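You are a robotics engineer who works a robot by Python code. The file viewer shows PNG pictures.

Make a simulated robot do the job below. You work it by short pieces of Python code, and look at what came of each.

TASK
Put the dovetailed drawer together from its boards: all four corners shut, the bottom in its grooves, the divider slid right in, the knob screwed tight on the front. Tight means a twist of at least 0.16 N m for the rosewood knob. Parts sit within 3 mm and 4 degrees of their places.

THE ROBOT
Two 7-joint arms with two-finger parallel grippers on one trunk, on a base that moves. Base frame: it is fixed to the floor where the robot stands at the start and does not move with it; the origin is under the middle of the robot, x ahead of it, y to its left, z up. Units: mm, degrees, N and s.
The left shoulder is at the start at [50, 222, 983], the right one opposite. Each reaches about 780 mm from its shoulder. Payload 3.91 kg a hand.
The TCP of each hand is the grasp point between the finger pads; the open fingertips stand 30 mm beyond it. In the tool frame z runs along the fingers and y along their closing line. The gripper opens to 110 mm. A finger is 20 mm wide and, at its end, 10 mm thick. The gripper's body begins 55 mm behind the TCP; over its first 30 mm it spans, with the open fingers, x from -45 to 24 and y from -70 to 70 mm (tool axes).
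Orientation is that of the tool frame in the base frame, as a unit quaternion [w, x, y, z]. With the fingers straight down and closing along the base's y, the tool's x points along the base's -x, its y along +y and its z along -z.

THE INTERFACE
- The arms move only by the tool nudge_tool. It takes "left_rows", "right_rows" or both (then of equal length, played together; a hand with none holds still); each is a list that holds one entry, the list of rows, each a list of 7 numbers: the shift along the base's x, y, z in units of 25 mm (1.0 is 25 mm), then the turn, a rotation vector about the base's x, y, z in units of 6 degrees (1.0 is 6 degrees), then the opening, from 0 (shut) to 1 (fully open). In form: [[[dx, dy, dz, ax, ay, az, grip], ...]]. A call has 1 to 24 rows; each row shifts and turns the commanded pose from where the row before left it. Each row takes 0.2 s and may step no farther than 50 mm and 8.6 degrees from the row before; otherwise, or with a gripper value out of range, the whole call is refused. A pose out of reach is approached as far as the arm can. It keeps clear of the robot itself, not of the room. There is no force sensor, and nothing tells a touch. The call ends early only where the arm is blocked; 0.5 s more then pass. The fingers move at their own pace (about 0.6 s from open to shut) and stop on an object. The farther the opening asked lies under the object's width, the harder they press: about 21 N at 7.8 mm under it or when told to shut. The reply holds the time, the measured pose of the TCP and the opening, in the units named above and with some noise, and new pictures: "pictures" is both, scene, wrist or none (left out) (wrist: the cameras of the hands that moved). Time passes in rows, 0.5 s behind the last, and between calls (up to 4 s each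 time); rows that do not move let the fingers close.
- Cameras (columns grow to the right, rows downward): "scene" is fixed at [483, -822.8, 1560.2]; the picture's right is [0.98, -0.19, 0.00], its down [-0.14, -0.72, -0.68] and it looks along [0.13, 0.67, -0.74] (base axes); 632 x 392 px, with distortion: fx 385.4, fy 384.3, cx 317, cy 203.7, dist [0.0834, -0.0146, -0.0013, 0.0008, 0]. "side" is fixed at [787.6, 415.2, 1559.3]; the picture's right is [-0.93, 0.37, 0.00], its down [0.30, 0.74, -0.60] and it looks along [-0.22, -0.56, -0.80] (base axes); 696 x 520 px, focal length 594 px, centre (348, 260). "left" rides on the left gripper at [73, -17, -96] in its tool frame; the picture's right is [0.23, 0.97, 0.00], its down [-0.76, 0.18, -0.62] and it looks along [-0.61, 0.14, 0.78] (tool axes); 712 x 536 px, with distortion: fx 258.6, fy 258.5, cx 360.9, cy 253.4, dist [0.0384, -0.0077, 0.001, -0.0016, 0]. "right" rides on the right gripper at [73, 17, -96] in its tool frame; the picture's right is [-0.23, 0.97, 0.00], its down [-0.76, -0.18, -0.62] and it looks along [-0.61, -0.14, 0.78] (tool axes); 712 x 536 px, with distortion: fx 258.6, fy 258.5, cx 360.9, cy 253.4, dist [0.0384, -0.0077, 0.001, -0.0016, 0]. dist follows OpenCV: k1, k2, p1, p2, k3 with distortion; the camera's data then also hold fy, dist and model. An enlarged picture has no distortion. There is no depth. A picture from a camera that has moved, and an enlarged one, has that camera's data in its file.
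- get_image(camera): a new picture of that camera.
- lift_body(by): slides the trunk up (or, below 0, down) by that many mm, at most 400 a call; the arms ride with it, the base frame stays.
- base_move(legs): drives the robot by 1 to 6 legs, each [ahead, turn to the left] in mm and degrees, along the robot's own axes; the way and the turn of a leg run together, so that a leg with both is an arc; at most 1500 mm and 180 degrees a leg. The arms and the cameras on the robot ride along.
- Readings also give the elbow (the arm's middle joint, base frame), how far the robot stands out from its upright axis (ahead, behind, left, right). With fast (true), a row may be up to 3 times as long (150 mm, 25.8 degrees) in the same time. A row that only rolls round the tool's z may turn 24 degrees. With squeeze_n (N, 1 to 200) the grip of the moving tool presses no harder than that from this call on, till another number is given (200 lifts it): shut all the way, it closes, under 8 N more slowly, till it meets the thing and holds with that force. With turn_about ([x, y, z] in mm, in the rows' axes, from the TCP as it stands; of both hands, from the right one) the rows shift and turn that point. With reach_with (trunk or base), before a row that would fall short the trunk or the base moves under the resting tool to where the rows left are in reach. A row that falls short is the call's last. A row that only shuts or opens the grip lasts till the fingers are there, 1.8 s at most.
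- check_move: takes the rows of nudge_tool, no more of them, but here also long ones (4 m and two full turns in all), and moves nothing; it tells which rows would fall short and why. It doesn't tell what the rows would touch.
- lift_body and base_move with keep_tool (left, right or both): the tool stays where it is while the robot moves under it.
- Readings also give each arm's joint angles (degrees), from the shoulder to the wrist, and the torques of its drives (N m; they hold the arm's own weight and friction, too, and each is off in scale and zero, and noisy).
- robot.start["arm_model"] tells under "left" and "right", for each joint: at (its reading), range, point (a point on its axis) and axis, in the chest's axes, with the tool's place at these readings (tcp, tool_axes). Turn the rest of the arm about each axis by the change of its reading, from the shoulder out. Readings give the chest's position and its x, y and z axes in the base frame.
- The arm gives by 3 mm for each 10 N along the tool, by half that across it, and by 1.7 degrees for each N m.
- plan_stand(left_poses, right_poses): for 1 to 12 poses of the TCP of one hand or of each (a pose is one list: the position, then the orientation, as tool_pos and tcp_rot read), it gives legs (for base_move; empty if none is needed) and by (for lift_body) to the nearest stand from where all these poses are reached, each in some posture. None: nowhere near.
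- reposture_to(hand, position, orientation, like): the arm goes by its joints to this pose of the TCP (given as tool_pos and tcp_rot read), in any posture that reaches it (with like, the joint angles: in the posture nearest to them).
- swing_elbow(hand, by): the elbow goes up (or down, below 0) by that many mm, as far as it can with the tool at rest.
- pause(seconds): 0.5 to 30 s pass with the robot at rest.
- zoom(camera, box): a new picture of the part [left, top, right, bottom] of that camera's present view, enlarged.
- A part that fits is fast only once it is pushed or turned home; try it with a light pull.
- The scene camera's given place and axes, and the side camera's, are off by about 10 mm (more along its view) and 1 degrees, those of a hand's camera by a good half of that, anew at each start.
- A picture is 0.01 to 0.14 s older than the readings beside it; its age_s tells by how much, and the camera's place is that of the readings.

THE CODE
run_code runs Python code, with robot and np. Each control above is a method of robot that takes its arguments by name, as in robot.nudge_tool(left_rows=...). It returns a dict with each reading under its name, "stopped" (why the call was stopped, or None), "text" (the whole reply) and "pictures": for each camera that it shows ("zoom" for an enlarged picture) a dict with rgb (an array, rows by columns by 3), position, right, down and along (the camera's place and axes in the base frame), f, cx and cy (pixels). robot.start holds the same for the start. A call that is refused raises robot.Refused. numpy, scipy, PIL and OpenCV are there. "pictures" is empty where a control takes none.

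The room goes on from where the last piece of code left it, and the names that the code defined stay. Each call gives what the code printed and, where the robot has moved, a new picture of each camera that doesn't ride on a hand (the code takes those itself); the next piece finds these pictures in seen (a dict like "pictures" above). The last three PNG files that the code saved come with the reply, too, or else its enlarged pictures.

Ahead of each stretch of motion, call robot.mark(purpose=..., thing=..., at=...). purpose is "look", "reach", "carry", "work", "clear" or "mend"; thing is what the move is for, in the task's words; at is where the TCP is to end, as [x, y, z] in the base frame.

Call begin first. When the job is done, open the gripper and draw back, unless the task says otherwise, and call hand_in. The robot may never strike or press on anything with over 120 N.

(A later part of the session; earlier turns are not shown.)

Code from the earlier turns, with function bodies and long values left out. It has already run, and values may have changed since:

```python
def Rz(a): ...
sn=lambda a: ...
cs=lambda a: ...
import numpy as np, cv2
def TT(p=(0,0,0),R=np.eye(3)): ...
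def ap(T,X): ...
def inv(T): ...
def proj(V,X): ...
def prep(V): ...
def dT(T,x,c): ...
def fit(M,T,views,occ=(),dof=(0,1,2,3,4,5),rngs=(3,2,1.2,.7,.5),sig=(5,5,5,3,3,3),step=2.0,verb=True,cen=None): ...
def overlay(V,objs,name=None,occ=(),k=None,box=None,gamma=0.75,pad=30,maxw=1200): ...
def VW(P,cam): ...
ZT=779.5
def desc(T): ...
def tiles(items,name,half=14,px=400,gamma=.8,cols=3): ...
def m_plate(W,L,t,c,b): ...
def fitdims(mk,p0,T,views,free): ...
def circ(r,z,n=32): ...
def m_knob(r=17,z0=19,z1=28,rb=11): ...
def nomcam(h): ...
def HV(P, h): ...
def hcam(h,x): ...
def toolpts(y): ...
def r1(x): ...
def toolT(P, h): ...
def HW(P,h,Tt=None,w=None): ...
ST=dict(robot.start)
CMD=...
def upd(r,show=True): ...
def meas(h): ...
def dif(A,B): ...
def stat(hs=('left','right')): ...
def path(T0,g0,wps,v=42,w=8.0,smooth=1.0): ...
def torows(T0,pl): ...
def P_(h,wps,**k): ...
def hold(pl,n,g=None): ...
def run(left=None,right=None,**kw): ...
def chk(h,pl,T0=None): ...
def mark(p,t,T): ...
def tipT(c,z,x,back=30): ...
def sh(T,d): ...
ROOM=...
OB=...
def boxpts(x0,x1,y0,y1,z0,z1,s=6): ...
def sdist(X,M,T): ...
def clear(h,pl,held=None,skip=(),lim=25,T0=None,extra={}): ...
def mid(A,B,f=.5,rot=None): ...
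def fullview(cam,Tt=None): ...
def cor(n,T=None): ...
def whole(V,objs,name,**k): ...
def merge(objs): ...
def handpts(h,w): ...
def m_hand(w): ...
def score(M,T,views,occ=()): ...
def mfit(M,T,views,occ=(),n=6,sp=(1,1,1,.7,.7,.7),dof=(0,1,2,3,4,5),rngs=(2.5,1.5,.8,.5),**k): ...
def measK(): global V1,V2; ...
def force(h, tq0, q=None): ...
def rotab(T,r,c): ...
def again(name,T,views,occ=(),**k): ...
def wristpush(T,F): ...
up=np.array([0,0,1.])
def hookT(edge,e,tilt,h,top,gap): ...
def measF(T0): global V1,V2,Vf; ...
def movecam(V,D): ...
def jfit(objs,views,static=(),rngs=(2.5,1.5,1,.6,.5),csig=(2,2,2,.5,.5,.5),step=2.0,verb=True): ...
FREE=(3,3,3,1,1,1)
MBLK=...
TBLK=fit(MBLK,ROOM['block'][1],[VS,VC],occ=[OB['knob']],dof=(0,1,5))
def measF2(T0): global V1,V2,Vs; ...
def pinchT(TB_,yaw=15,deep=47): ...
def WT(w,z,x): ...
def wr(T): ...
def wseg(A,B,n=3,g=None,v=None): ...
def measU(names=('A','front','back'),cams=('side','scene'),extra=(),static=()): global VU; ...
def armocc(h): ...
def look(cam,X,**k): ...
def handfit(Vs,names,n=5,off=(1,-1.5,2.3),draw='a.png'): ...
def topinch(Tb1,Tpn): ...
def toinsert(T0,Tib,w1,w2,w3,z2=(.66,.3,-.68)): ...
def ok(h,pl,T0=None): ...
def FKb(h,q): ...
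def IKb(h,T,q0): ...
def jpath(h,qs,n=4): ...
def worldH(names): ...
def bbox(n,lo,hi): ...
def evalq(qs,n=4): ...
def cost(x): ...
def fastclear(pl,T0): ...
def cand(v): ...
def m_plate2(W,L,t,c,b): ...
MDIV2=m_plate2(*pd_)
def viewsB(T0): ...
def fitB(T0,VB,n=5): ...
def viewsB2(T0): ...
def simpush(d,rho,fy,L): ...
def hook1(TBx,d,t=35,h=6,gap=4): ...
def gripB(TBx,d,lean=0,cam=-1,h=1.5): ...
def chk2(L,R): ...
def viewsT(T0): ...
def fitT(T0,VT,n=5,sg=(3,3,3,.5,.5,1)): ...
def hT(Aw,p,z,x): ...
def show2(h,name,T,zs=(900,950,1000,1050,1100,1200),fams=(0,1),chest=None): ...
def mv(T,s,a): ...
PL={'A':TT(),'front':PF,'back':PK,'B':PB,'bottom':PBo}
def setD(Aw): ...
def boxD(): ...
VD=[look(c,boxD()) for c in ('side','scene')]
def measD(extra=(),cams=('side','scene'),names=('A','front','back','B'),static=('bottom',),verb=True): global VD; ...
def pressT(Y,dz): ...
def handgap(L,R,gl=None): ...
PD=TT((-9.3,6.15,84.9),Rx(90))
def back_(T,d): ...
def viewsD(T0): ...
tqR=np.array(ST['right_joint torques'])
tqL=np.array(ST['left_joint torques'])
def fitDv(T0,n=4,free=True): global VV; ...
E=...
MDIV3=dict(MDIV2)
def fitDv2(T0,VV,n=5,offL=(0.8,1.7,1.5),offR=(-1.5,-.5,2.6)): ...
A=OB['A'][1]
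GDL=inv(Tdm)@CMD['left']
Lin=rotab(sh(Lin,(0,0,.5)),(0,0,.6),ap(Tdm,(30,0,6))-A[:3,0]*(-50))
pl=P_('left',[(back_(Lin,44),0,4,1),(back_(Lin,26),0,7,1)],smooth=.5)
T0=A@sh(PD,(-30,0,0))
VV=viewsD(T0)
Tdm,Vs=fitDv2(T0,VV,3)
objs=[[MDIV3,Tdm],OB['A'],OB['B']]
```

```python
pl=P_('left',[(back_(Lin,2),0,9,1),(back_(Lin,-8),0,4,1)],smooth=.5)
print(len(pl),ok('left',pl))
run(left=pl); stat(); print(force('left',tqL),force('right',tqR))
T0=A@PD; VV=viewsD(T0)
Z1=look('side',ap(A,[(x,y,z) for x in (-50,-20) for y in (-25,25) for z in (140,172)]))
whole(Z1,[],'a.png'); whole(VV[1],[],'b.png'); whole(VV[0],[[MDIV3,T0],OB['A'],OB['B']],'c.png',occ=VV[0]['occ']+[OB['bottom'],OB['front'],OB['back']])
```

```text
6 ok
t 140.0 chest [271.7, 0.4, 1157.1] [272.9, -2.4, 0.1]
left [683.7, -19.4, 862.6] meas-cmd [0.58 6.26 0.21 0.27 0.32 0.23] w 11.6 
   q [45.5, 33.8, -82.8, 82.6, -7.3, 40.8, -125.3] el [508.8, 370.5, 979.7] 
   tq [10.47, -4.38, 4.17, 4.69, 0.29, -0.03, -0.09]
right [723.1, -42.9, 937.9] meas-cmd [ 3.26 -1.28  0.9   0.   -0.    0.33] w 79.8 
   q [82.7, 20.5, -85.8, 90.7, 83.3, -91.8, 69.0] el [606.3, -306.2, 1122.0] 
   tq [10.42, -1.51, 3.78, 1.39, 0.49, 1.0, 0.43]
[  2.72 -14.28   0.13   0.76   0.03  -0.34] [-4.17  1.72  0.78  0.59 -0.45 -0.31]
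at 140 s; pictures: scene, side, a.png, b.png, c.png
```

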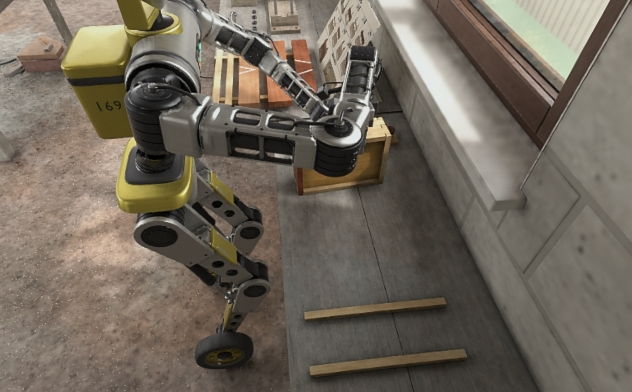

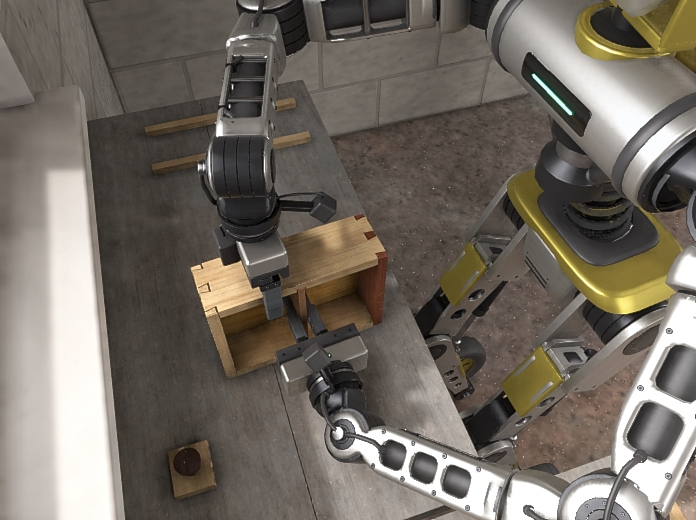

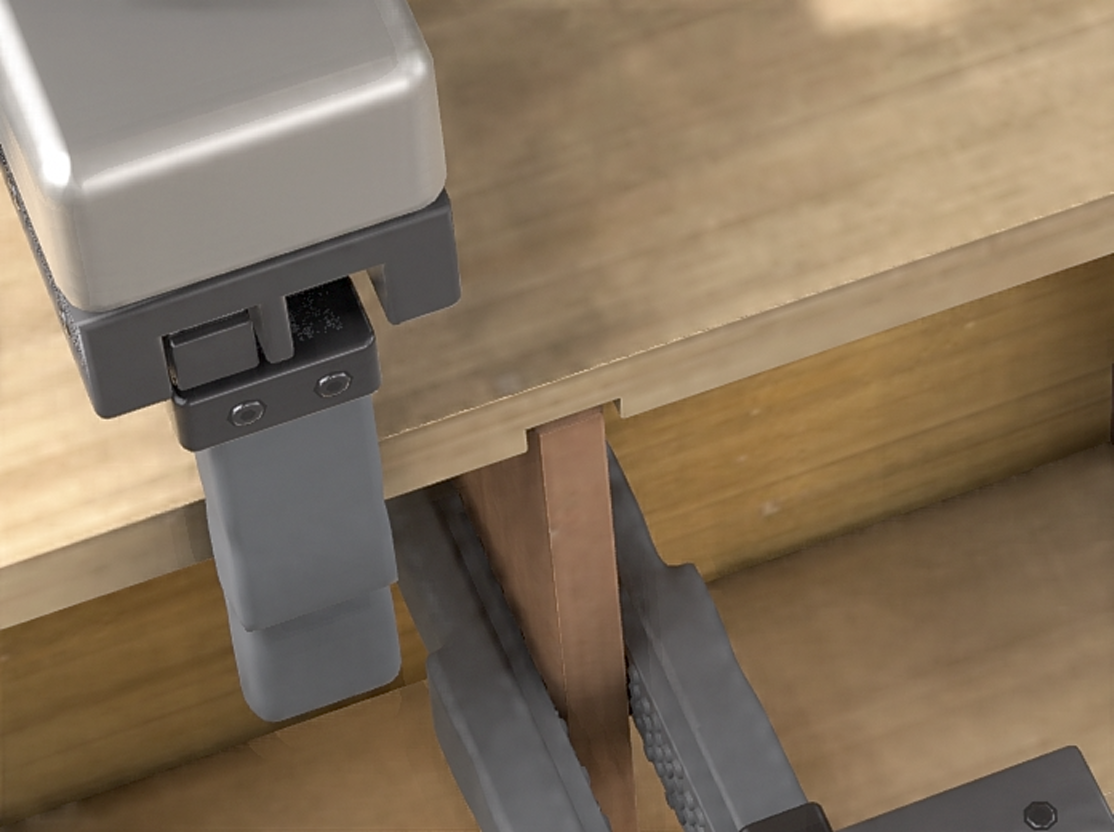

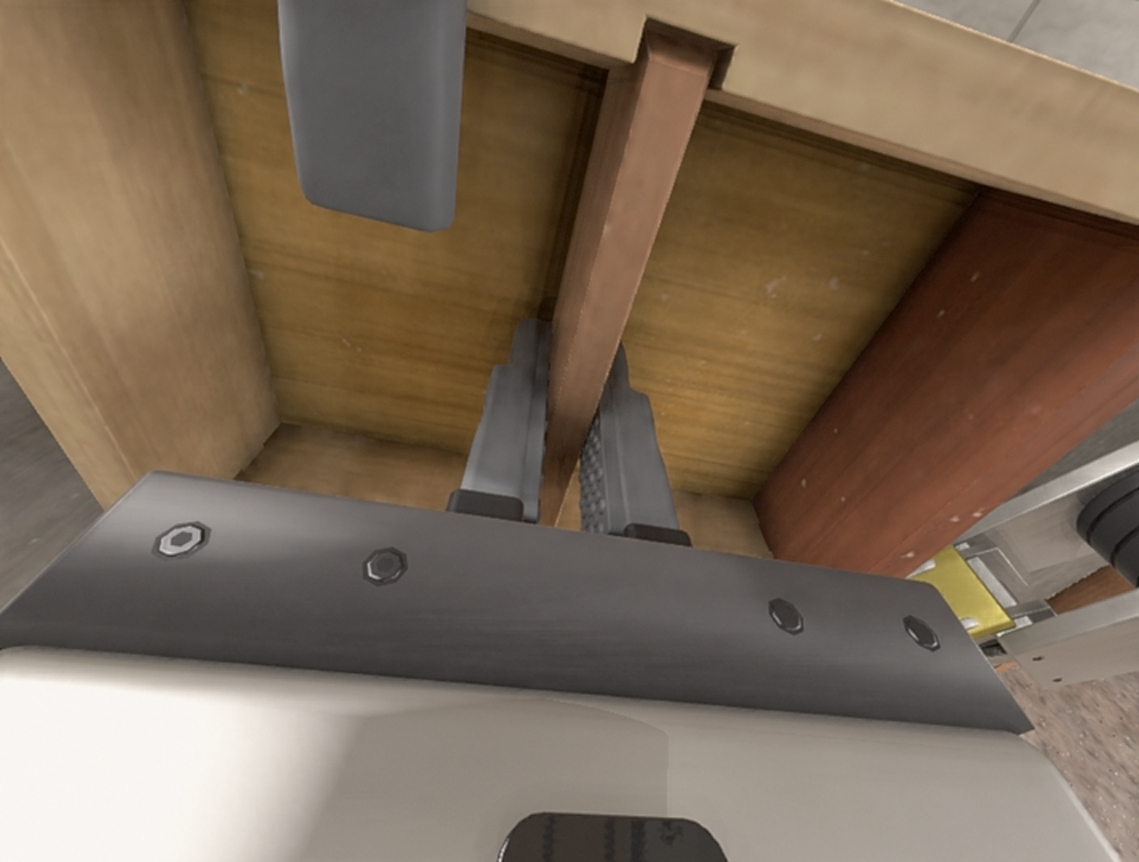

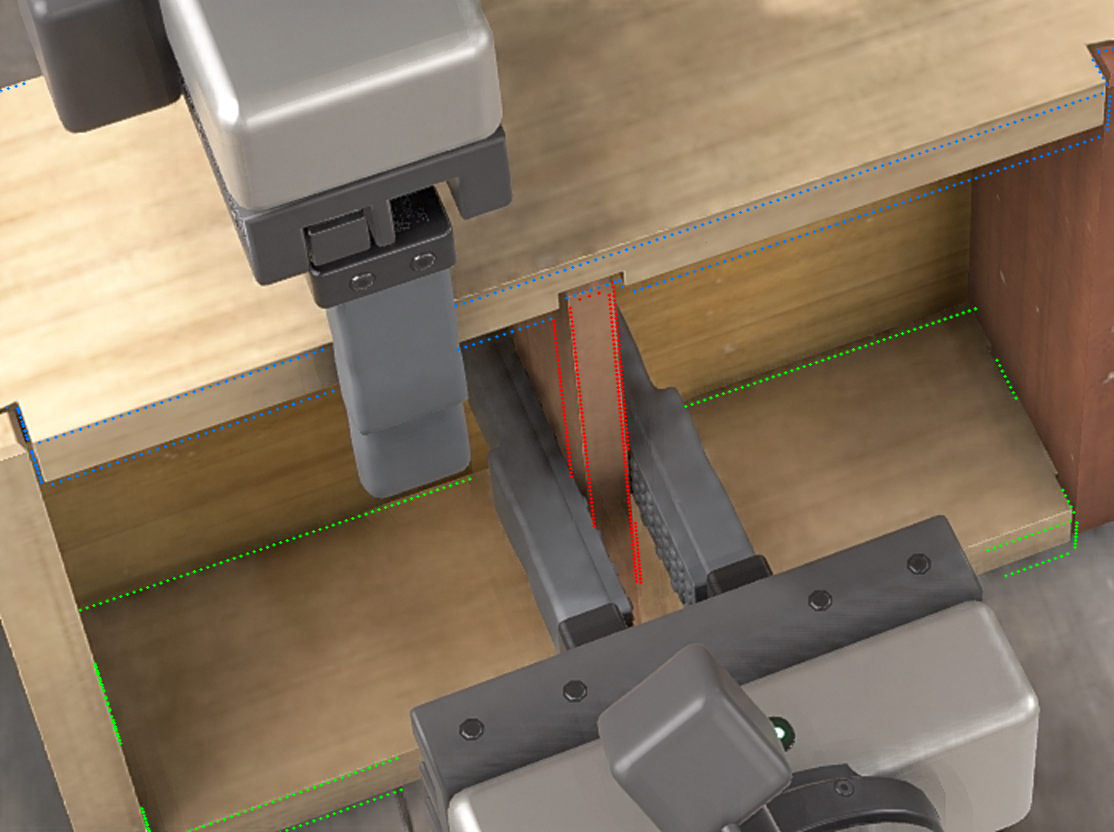

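```python
print(desc(OB['knob'][1]), OB['knob'][0].keys()); 
Xk=ap(OB['knob'][1],[(x,y,z) for x in (-30,30) for y in (-30,30) for z in (-14,32)])
Vk=look('side',Xk)
Tb2=mfit(MBLK,TBLK,[Vk],dof=(0,1,5),occ=[OB['knob']]); print(desc(Tb2),desc(TBLK))
whole(Vk,[OB['knob'],[MBLK,Tb2]],'a.png')
K0=OB['knob'][1]; Kp=K0[:3,3]
ex=np.array([cs(3.4),-sn(3.4),0])
def knobT(lean,hband=21.8,tipd=13):
    z=ex*sn(lean)-up*cs(lean); return tipT(Kp+up*hband+z*tipd,z,-ex)
for lean in (6,7,8,10):
    T=knobT(lean); d=handpts('left',50); print(lean,desc(T)[:3],{k:round(sdist(ap(T,X),*ROOM['sill']),1) for k,X in d.items()},{k:round(sdist(ap(T@TT((0,0,-30)),X),*ROOM['sill']),1) for k,X in d.items()})
show2('left','pick',knobT(8))
A180=TT((700,-98,ZT),Rz(-180))
show2('left','ins',hT(A180,(0,-120-35,84.9),(0,1,0),(0,0,1)))
show2('right','hold',hT(A180,(0,37,163),(0,0,-1),(0,-1,0)))
S=ROOM['sill'][0]['S'][0]; print(S.round(1))
```

```text
[877.5 107.5 793.5   0.    0.    0. ] dict_keys(['E', 'S'])
mfit [0.85, 0.85, 0.85, 0.85, 0.85, 0.57] d [-0.05  0.01  0.    0.    0.   -0.02] 2nd [0. 0. 0. 0. 0. 0.]
[877.6  107.57 779.5    0.     0.    -3.45] [877.65 107.56 779.5    0.     0.    -3.44]
6 [875.73 107.61 832.21] {'fing': np.float64(121.9), 'body': np.float64(60.4), 'cam': np.float64(74.1), 'wrist': np.float64(-4.4)} {'fing': np.float64(92.1), 'body': np.float64(30.6), 'cam': np.float64(77.3), 'wrist': np.float64(2.0)}
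7 [875.43 107.62 832.17] {'fing': np.float64(121.9), 'body': np.float64(60.2), 'cam': np.float64(76.3), 'wrist': np.float64(-1.3)} {'fing': np.float64(92.1), 'body': np.float64(30.4), 'cam': np.float64(80.0), 'wrist': np.float64(5.7)}
8 [875.14 107.64 832.13] {'fing': np.float64(121.8), 'body': np.float64(60.0), 'cam': np.float64(78.5), 'wrist': np.float64(2.4)} {'fing': np.float64(92.1), 'body': np.float64(30.3), 'cam': np.float64(82.7), 'wrist': np.float64(7.6)}
10 [874.55 107.68 832.04] {'fing': np.float64(121.8), 'body': np.float64(59.7), 'cam': np.float64(82.8), 'wrist': np.float64(9.2)} {'fing': np.float64(92.3), 'body': np.float64(30.1), 'cam': np.float64(88.0), 'wrist': np.float64(14.5)}
pick wrist [ 849.  109. 1020.]
    el [ 574  195 1000] [ 54  -4 -22  45] [-166   90 -165] [ 14 -90  15]
    el [ 598  250 1048] [ 67   9 -67  45] [-123   80 -150] [ 57 -80  30]
    el [ 612  256 1097] [ 79  10 -99  45] [ -95   68 -146] [ 85 -68  34]
ins wrist [700. 247. 864.]
    el [428 337 903] [ 19  24 -29  78] [-58  70 -94] [122 -70  86]
    el [459 383 946] [ 30  36 -53  78] [ -35   59 -106] [145 -59  74]
    el [ 499  404 1000] [ 48  41 -83  78] [  -6   53 -124] [174 -53  56]
    el [ 535  399 1047] [  64   40 -109   78] [  18   54 -139] [-162  -54   41]
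    el [ 581  359 1102] [  81   30 -141   78] [  49   64 -157] [-131  -64   23]
hold wrist [ 700. -135. 1132.]
    el [ 528 -277  949] [ 41  12 -28 105] [-142  133  -47] [  38 -133  133]
    el [ 545 -336  995] [ 51  25 -44 105] [-122  121  -34] [  58 -121  146]
    el [ 556 -369 1045] [ 62  33 -59 105] [-110  109  -28] [  70 -109  152]
    el [ 564 -388 1103] [ 76  38 -78 105] [-99  97 -24] [ 81 -97 156]
    el [ 569 -385 1194] [ 100   37 -107  105] [-85  77 -24] [ 95 -77 156]
[[   -1.    -0.    -0.   388.]
 [    0.    -1.     0.   248.]
 [   -0.    -0.    -1.  1000.]
 [   -0.    -0.     1. -1031.]
 [    0.     1.    -0. -2000.]
 [    1.    -0.    -0.  -600.]]
at 140 s; pictures: a.png
```

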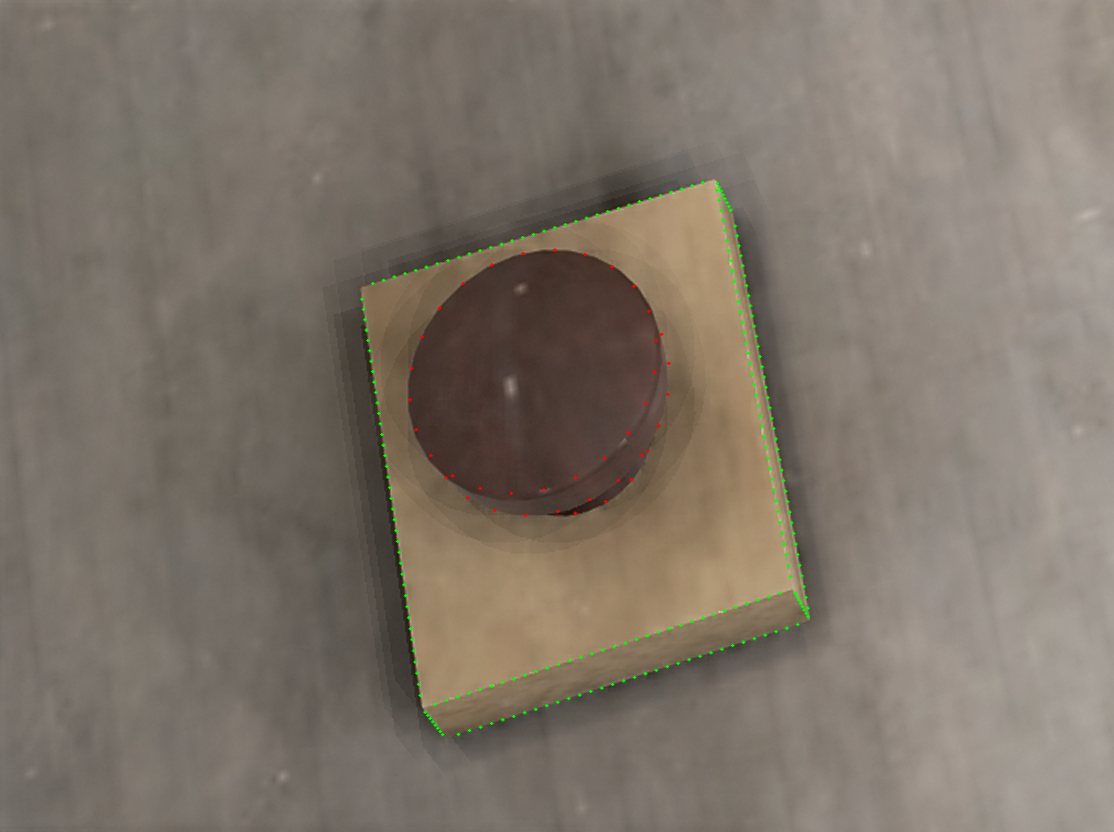

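```python
Mall=merge([[OB[k][0],PL[k]] for k in ('A','B','front','back')])
Vsd=[look('side',boxD()),look('scene',boxD())]
A=mfit(Mall,OB['A'][1],Vsd,occ=[OB['bottom'],[MDIV2,OB['A'][1]@PD]],dof=(0,1,5),n=3); setD(A); print(desc(A))
C=ap(A,(0,2,0)); Tr=sh(CMD['right'],(0,0,2)); rot=180+desc(A)[5]
def mvR(T,a,d): return sh(rotab(T,(0,0,-a),C),d)
steps=[(20,(0,0,0)),(45,(0,0,0)),(70,(5,-8,0)),(rot,(10,-28,0)),(rot,(10,-55,0))]
plR=[(Tr,0)]*7+path(Tr,0,[(mvR(Tr,a,d),0,14,6.5) for a,d in steps],smooth=1.3)
A180=mvR(A,rot,(10,-55,0)); print(desc(A180))
Tk=knobT(11); Tk0=Tk@TT((0,0,-32))
Tl=sh(CMD['left'],(0,5,0)); Lw=sh(Tl,(0,70,6))
qa=IKb('left',Lw,np.array(ST['left_joint angles'])); qb=IKb('left',sh(Tk0,(-10,0,20)),np.array([75,10,-90,48,-100,72,-146.])); print(qa.round(),qb.round())
jp=jpath('left',[qa,qb],6); print([desc(T)[:3].round().tolist() for T, in jp])
wp=[]
for k,(T,) in enumerate(jp):
    f=(k+1)/6; T=T.copy(); T[:3,3]=Lw[:3,3]*(1-f)+jp[-1][0][:3,3]*f+np.array([-10,22,20])*np.sin(np.pi*f); wp.append((T,52,40,8))
plL=[(Tl,34),(Tl,40)]+path(Tl,40,[(sh(Tl,(0,35,0)),42,22),(Lw,46,30)]+wp+[(Tk0,52,15)])
print(len(plL),len(plR)); chk2(plL,plR)
clear('left',plL,lim=25,skip=('A','B','front','back','bottom','div'))
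n=max(len(plL),len(plR)); L_=hold(plL,n-len(plL)); R_=hold(plR,n-len(plR))
MD=merge([[OB[k][0],PL[k]] for k in ('A','B','front','back','div')])
print([round(min(sdist(ap(L_[i][0],X),MD,R_[i][0]@inv(Tr)@A) for X in handpts('left',L_[i][1]).values())) for i in range(n)]); print(handgap(L_,R_))
```

```text
mfit [0.47, 0.47, 0.46] d [ 0.85 -1.14  0.   -0.    0.    0.59] 2nd [-0.  0.  0. -0.  0.  0.]
[683.79 -43.95 779.5   -0.     0.   -88.91]
[ 695.79  -96.91  779.5    -0.      0.   -180.  ]
[  45.   43.  -82.   84.   -6.   49. -125.] [  81.   18.  -91.   63. -104.   74. -137.]
[[681.0, 34.0, 860.0], [690.0, 30.0, 846.0], [713.0, 38.0, 833.0], [751.0, 56.0, 830.0], [802.0, 81.0, 845.0], [858.0, 108.0, 883.0]]
25 25
every row is in reach
clear left 25 [(('wrist', 'easel'), (6.7, 10)), (('fing', 'knob'), (14.0, 24)), (('wrist', 'sill'), (18.0, 24)), (('body', 'sill'), (20.0, 22)), (('wrist', 'table'), (22.9, 0))]
[10, 13, 14, 14, 17, 25, 35, 42, 43, 52, 61, 69, 76, 83, 89, 92, 77, 63, 50, 38, 29, 28, 38, 48, 51]
[35, 35, 35, 35, 33, 35, 35, 36, 42, 51, 59, 66, 74, 83, 93, 96, 88, 82, 81, 84, 86, 91, 99, 110, 114]
at 140 s; pictures: scene, side, 627_zoom.png, 628_zoom.png
```

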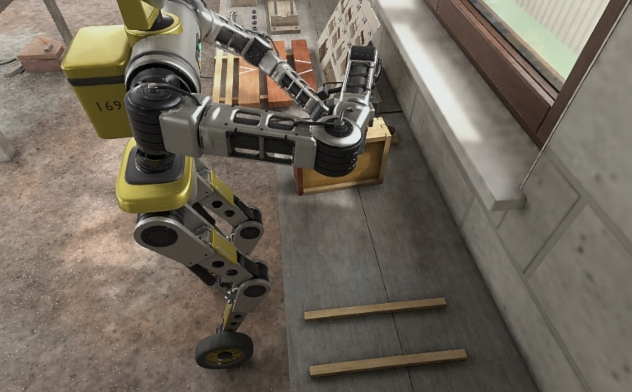

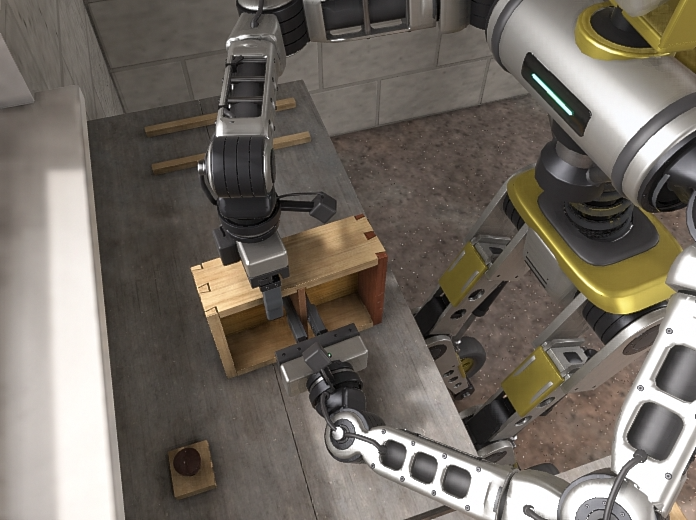

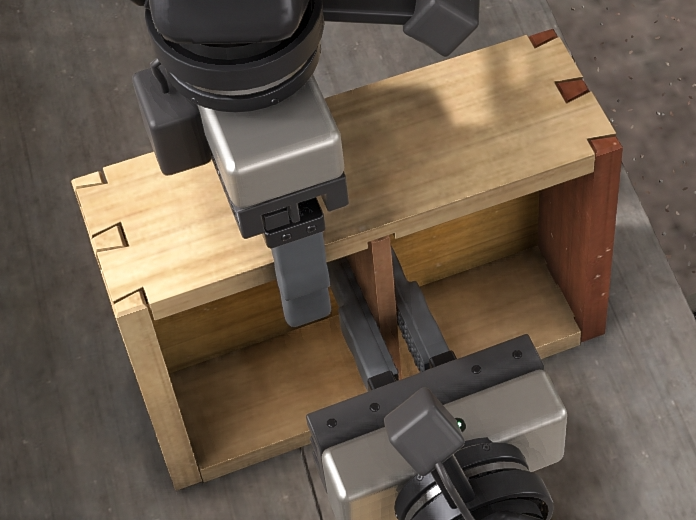

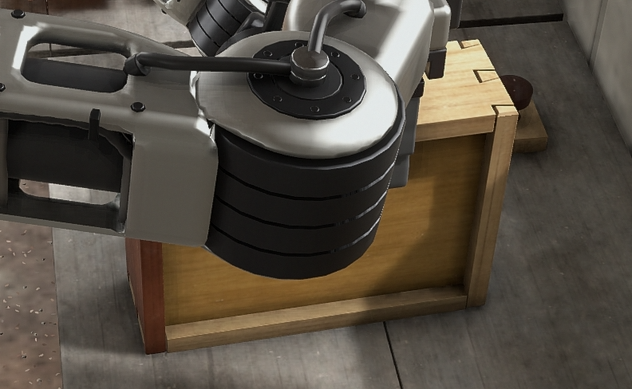

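```python
Te=sh(Tk0,(-10,0,20)); Lw=sh(Tl,(0,64,8))
best=None
for by,bx,bz in ((0,0,30),(0,-15,30),(8,-25,35)):
    wp=[]
    for k in range(6):
        f=(k+1)/6; T=mid(Lw,Te,f); T[:3,3]=Lw[:3,3]*(1-f)+Te[:3,3]*f+np.array([bx,by,bz])*np.sin(np.pi*f); wp.append((T,52,40,8))
    plL=[(Tl,34),(Tl,40)]+path(Tl,40,[(sh(Tl,(0,35,0)),42,22),(Lw,46,30)]+wp+[(Tk0,52,15)])
    clear('left',plL,lim=40,skip=('A','B','front','back','bottom','div'))
    n=max(len(plL),len(plR)); L_=hold(plL,n-len(plL)); R_=hold(plR,n-len(plR))
    print([round(min(sdist(ap(L_[i][0],X),MD,R_[i][0]@inv(Tr)@A) for X in handpts('left',L_[i][1]).values())) for i in range(n)]); print(min(handgap(L_,R_)))
    if best is None: best=plL
chk2(best,plR)
```

```text
clear left 24 [(('fing', 'knob'), (14.0, 23)), (('wrist', 'sill'), (18.0, 23)), (('body', 'sill'), (20.1, 21)), (('wrist', 'table'), (22.9, 0)), (('wrist', 'easel'), (27.4, 8)), (('wrist', 'bench2'), (33.1, 4)), (('body', 'table'), (34.6, 0)), (('fing', 'block'), (38.5, 23))]
[10, 13, 14, 14, 18, 21, 26, 32, 32, 36, 45, 56, 67, 78, 85, 77, 69, 59, 47, 34, 23, 24, 38, 48, 51]
23
clear left 24 [(('fing', 'knob'), (14.0, 23)), (('wrist', 'sill'), (18.0, 23)), (('body', 'sill'), (20.3, 21)), (('wrist', 'table'), (22.9, 0)), (('wrist', 'easel'), (29.8, 9)), (('wrist', 'bench2'), (33.1, 4)), (('body', 'table'), (34.6, 0)), (('fing', 'block'), (38.5, 23))]
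[10, 13, 14, 14, 18, 22, 26, 32, 32, 33, 41, 50, 59, 69, 78, 70, 62, 53, 43, 32, 23, 24, 38, 48, 51]
22
clear left 24 [(('fing', 'knob'), (14.0, 23)), (('wrist', 'sill'), (18.0, 23)), (('body', 'sill'), (20.5, 21)), (('wrist', 'table'), (22.9, 0)), (('wrist', 'easel'), (28.4, 7)), (('wrist', 'bench2'), (33.1, 4)), (('body', 'table'), (34.6, 0)), (('fing', 'block'), (38.5, 23))]
[10, 13, 14, 14, 18, 23, 28, 34, 31, 38, 45, 53, 61, 69, 78, 74, 65, 55, 43, 33, 23, 25, 38, 48, 51]
24
every row is in reach
at 140 s; pictures: scene, side
```

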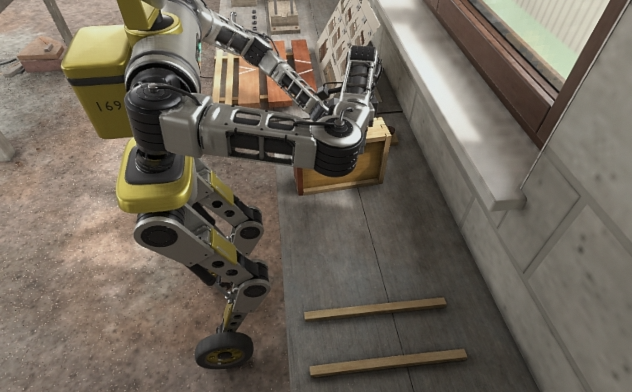

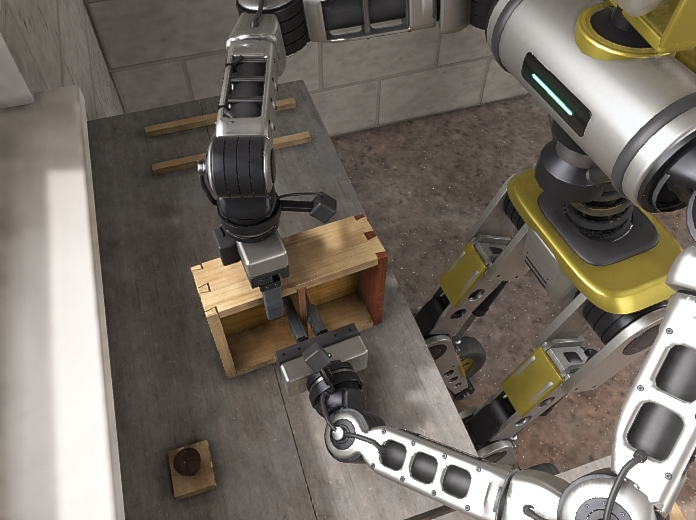

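```python
pl=[(Tl,34),(Tl,40)]+path(Tl,40,[(sh(Tl,(0,35,0)),42,22),(Lw,46,25)],smooth=.7)
mark('clear','divider',Lw)
run(left=pl); stat()
A=OB['A'][1]
VV=viewsD(A@PD)
Vs=measD(names=('A','front','back','B'),static=('bottom','div'))
A=OB['A'][1]
for dx in (0,1.5):
    Ts,Vs,sc=jfit([[MDIV3,A@sh(PD,(dx,0,-.5)),(3,.5,.5,.2,.5,.5)]]+[[OB[k][0],OB[k][1],None] for k in ('A','B','front','back')],[VV[0],movecam(VV[1],TT((0,0.7,1.7)))],static=[OB['bottom']],verb=False,rngs=(1.6,1.1,.7,.5))
    print(round(sc),dif(inv(A)@Ts[0],PD))
whole(VV[0],[],'a.png'); whole(VV[1],[],'b.png')
```

```text
t 142.6 chest [272.7, -0.2, 1156.5] [272.8, -2.4, 0.1]
left [682.5, 43.6, 871.4] meas-cmd [-0.62  0.26  1.01 -0.01  0.14  0.29] w 45.6 
   q [45.8, 43.2, -82.1, 85.9, -5.9, 46.9, -125.2] el [487.6, 413.1, 999.9] 
   tq [10.03, 1.14, 4.91, 2.88, 0.49, 0.42, 0.01]
right [722.8, -42.5, 937.9] meas-cmd [ 2.96 -0.88  0.9  -0.11 -0.    0.21] w 79.8 
   q [82.8, 20.3, -85.8, 90.7, 83.3, -91.9, 69.3] el [607.2, -307.1, 1121.3] 
   tq [10.82, -0.53, 3.32, 0.83, 0.21, 0.54, 0.37]
mfit [0.43, 0.43, 0.43, 0.43] d [-0.12  0.19  0.   -0.   -0.   -0.03] 2nd [-0. -0.  0.  0.  0. -0.]
A [682.93 -44.21 779.5   -0.     0.   -88.9 ] score 1951
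   front [-0.66 -0.3   0.86  0.12 -0.14 -0.13]
   back [-0.23  0.9   0.45  0.12  0.58  0.18]
   B [-0.82  0.02  0.44 -0.22 -0.56 -0.17]
1003 [ 0.61  0.38  0.19 -0.27  0.18  1.22]
1032 [ 1.98  0.22 -0.25 -0.12  1.41  1.48]
at 143 s; pictures: scene, side, a.png, b.png
```

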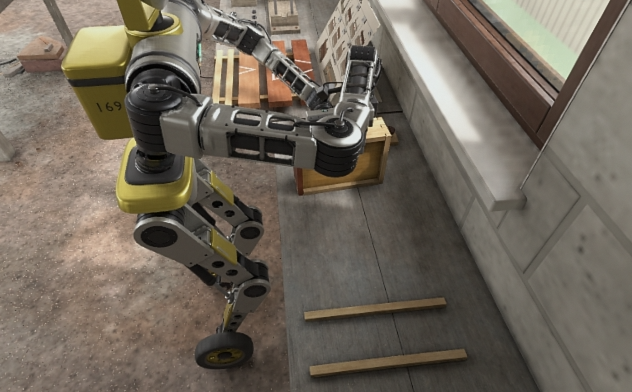

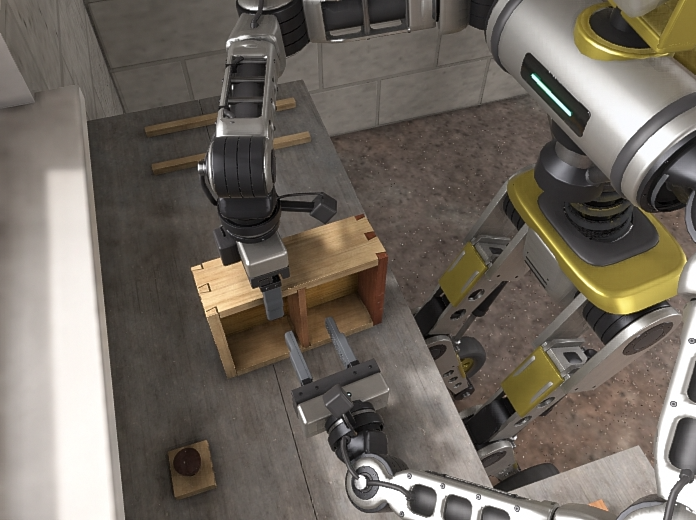

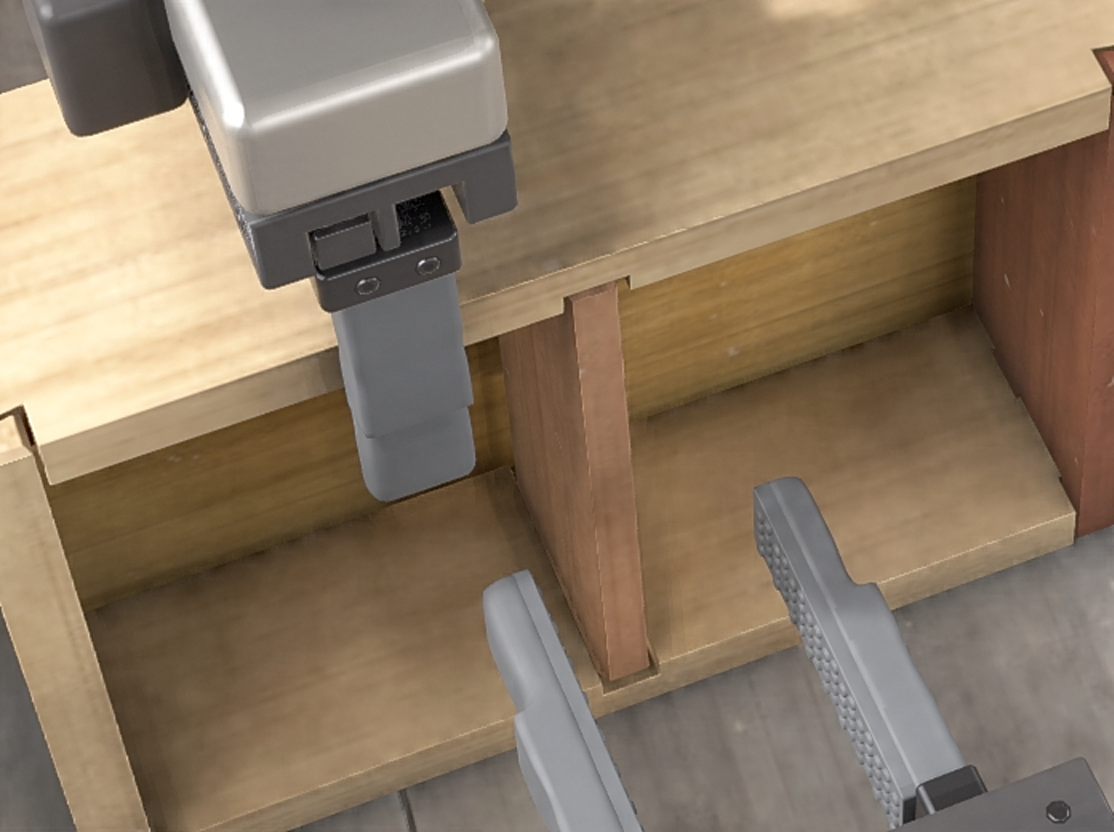

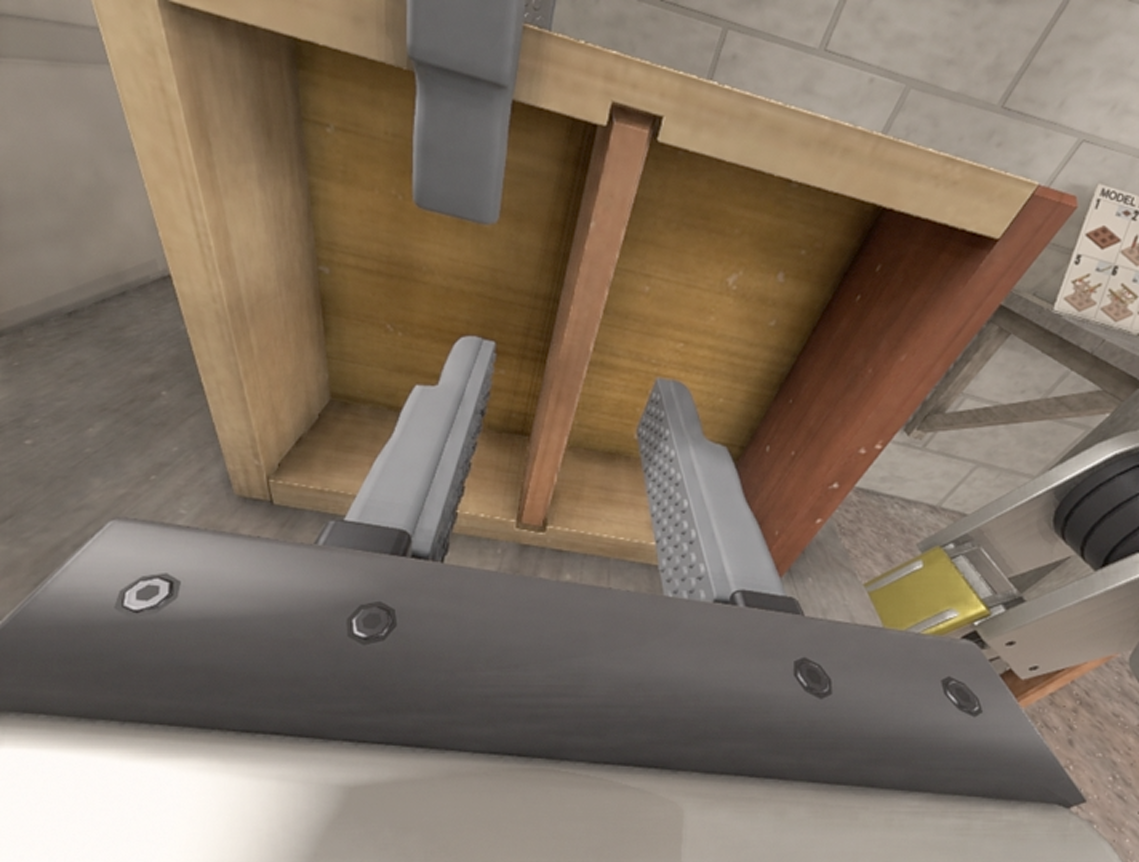

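```python
A=OB['A'][1]; setD(A)
C=ap(A,(0,2,0)); Tr=sh(CMD['right'],(0,0,2)); rot=180+desc(A)[5]
steps=[(20,(0,0,0)),(45,(0,0,0)),(70,(5,-10,0)),(rot,(10,-30,0)),(rot,(10,-55,0))]
plR=[(Tr,0)]*2+path(Tr,0,[(mvR(Tr,a,d),0,14,6.5) for a,d in steps],smooth=1.3)
A180=mvR(A,rot,(10,-55,0))
wp=[]
for k in range(6):
    f=(k+1)/6; T=mid(Lw,Te,f); T[:3,3]=Lw[:3,3]*(1-f)+Te[:3,3]*f+np.array([-10,2,32])*np.sin(np.pi*f); wp.append((T,52,40,8))
plL=P_('left',wp+[(Tk0,52,15)])
n=max(len(plL),len(plR)); L_=hold(plL,n-len(plL)); R_=hold(plR,n-len(plR)); print(len(plL),len(plR))
g=[round(min(sdist(ap(L_[i][0],X),MD,R_[i][0]@inv(Tr)@A) for X in handpts('left',L_[i][1]).values())) for i in range(n)]; print(g,min(handgap(L_,R_)))
clear('left',plL,lim=40,skip=('A','B','front','back','bottom','div')); chk2(plL,plR)
assert min(g)>18
mark('reach','knob',Tk)
run(left=plL,right=plR); stat()
setD(A180); measD(static=('bottom','div'))
VK=look('left',Xk)
whole(VK,[OB['knob'],[MBLK,Tb2]],'a.png',occ=VK['occ']); whole(VD[0],[OB[k] for k in ('A','B','front','back')],'b.png',occ=VD[0]['occ']+[OB['bottom']])
```

```text
20 20
[22, 24, 30, 33, 34, 42, 51, 60, 69, 78, 75, 69, 61, 51, 40, 30, 23, 38, 49, 52] 23
clear left 20 [(('fing', 'knob'), (14.0, 19)), (('wrist', 'sill'), (18.1, 19)), (('body', 'sill'), (19.9, 17)), (('wrist', 'easel'), (28.3, 4)), (('wrist', 'bench2'), (30.1, 0)), (('wrist', 'table'), (34.2, 0)), (('fing', 'block'), (38.5, 19))]
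every row is in reach
t 147.0 chest [272.7, 0.6, 1160.8] [272.8, -2.4, 0.1]
left [868.2, 109.5, 863.0] meas-cmd [ 0.03  1.45 -0.4  -0.3  -0.01  0.49] w 51.5 
   q [90.3, 13.0, -116.8, 57.1, -82.0, 59.2, -138.7] el [616.9, 270.9, 1152.6] 
   tq [15.05, -0.51, 4.36, -2.26, -0.06, -0.13, 0.0]
right [698.1, -131.2, 938.9] meas-cmd [ 1.3   2.93 -0.1   0.16 -0.16 -0.42] w 79.8 
   q [78.4, 37.8, -81.5, 105.1, 81.6, -93.4, 157.4] el [568.0, -386.3, 1114.3] 
   tq [10.9, 3.11, 3.54, -0.01, -0.43, -0.79, 0.11]
mfit [0.24, 0.19, 0.18, 0.16] d [-0.12  3.56  0.   -0.   -0.    1.43] 2nd [-0.75 -3.59  0.   -0.    0.   -0.48]
A [ 693.87  -94.5   779.5    -0.      0.   -177.95] score 361
   front [-2.16 -0.89  0.    0.    0.01 -0.63]
   back [ 0.12 -1.86 -0.37 -0.82 -0.04 -0.8 ]
   B [-1.61 -2.37  0.07 -0.39 -0.02 -0.22]
at 147 s; pictures: scene, side, a.png, b.png
```

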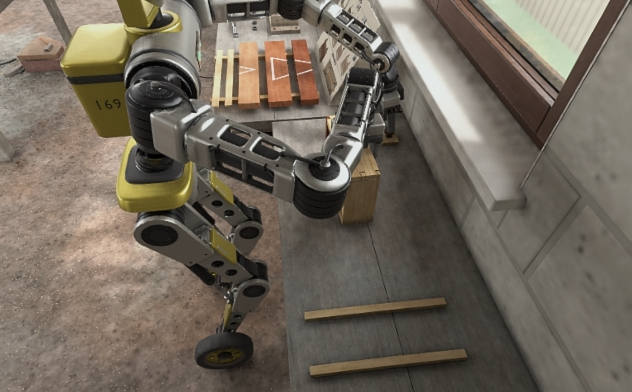

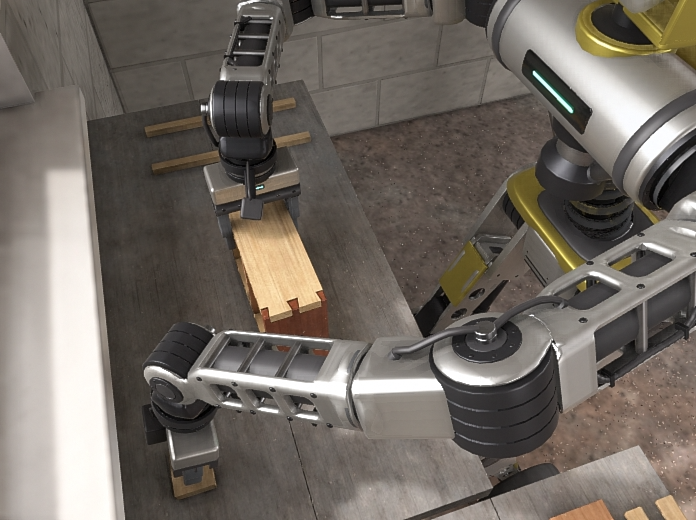

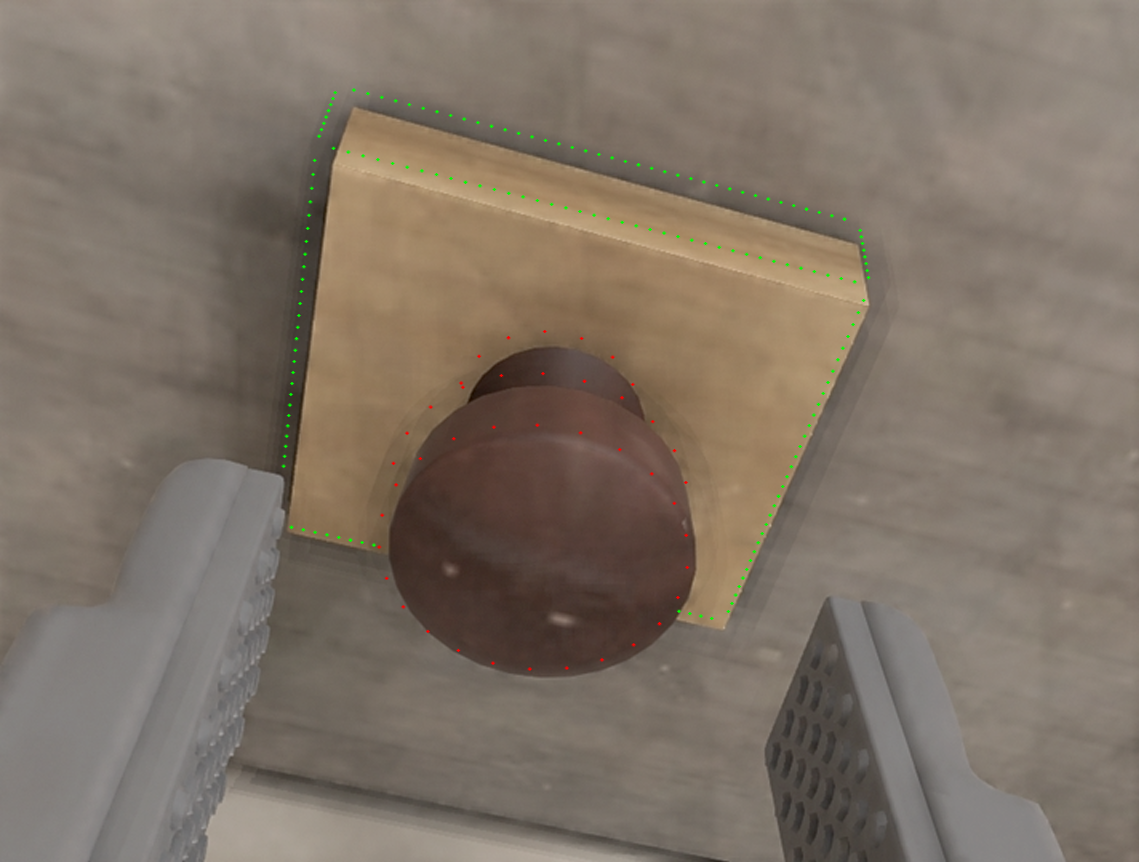

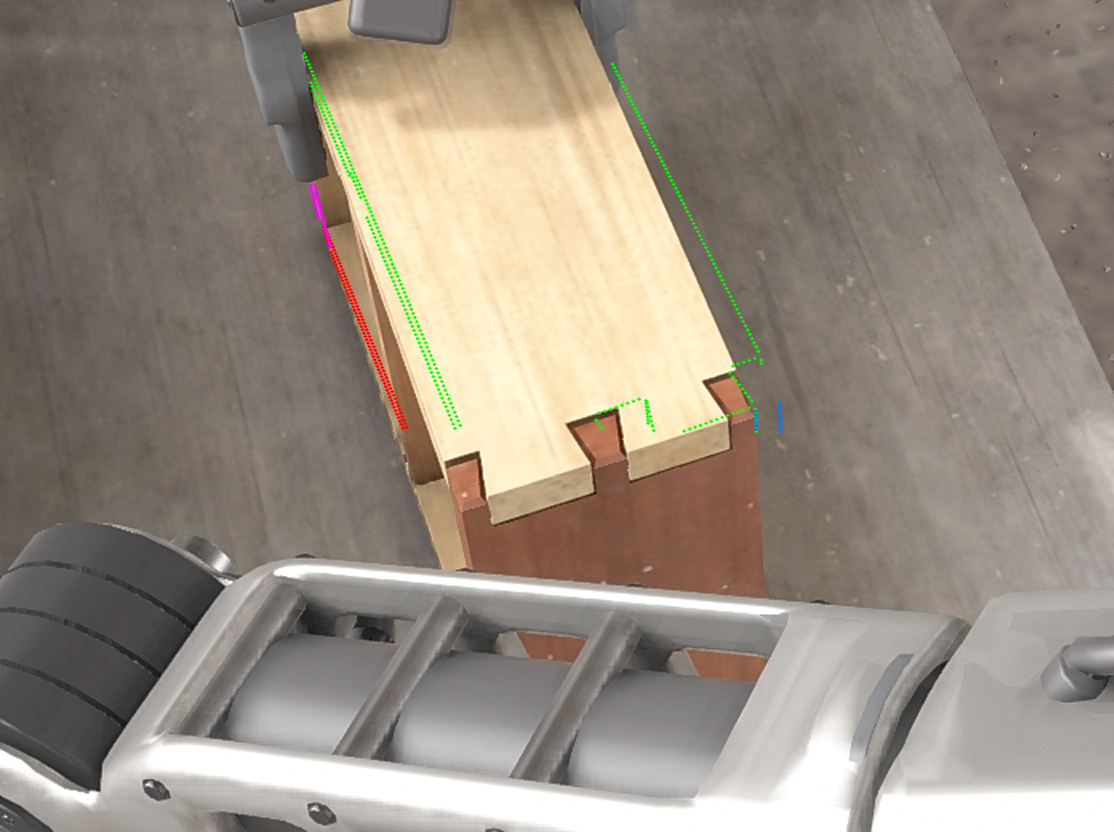

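```python
setD(A180)
Mall=merge([[OB[k][0],PL[k]] for k in ('A','B','front','back')])
VDs=list(VD)
res=[]
for dx in (0,3):
  for dy in (2,6):
    for a in (-2,0,2):
        T=fit(Mall,rotab(sh(A180,(dx,dy,0)),(0,0,a),A180[:3,3]),VDs,occ=[OB['bottom']],dof=(0,1,5),rngs=(3,2,1,.6),verb=False); res.append((score(Mall,T,VDs),T))
res.sort(key=lambda a:-a[0]); print([(round(float(s),2),desc(T)[[0,1,5]].tolist()) for s,T in res[:5]])
setD(res[0][1]); measD(static=('bottom','div')); OB['div'][1]=OB['A'][1]@PD
whole(VD[0],[OB[k] for k in ('A','B','front','back')],'a.png',occ=VD[0]['occ']+[OB['bottom']])
whole(VD[3],[OB[k] for k in ('A','B','front','back')],'b.png',occ=VD[3]['occ']+[OB['bottom']])
VK2=dict(VK); VK2['occ']=VK['occ']+[OB['knob']]
TwL=handfit([VK],[[MBLK,Tb2],OB['knob']],off=(0,1,2),draw='c.png')
```

```text
[(0.49, [698.67, -92.11, 179.59]), (0.49, [698.67, -92.11, 179.59]), (0.49, [698.67, -92.12, 179.59]), (0.49, [698.65, -92.23, 179.58]), (0.49, [698.65, -92.24, 179.58])]
mfit [0.49, 0.49, 0.49, 0.49] d [ 0.    0.02  0.   -0.   -0.    0.  ] 2nd [ 0. -0.  0.  0.  0. -0.]
A [698.86 -93.62 779.5    0.    -0.   179.32] score 684
   front [ 0.83 -1.55 -0.    0.01  0.02  0.27]
   back [-0.35 -1.79  1.05 -0.48 -0.2   0.34]
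   B [-0.77 -1.61  2.74 -0.59 -3.82  0.14]
handfit [0.9, 0.49, 0.49, 0.43, 0.39] 
 world-cmd [-2.78 -0.28  1.43 -0.42  0.28  0.97] world-pic [-2.9  -1.29  2.39  0.    0.3   0.64] world-meas [-2.81 -1.73  1.83 -0.12  0.29  0.48]
at 147 s; pictures: a.png, b.png, c.png
```

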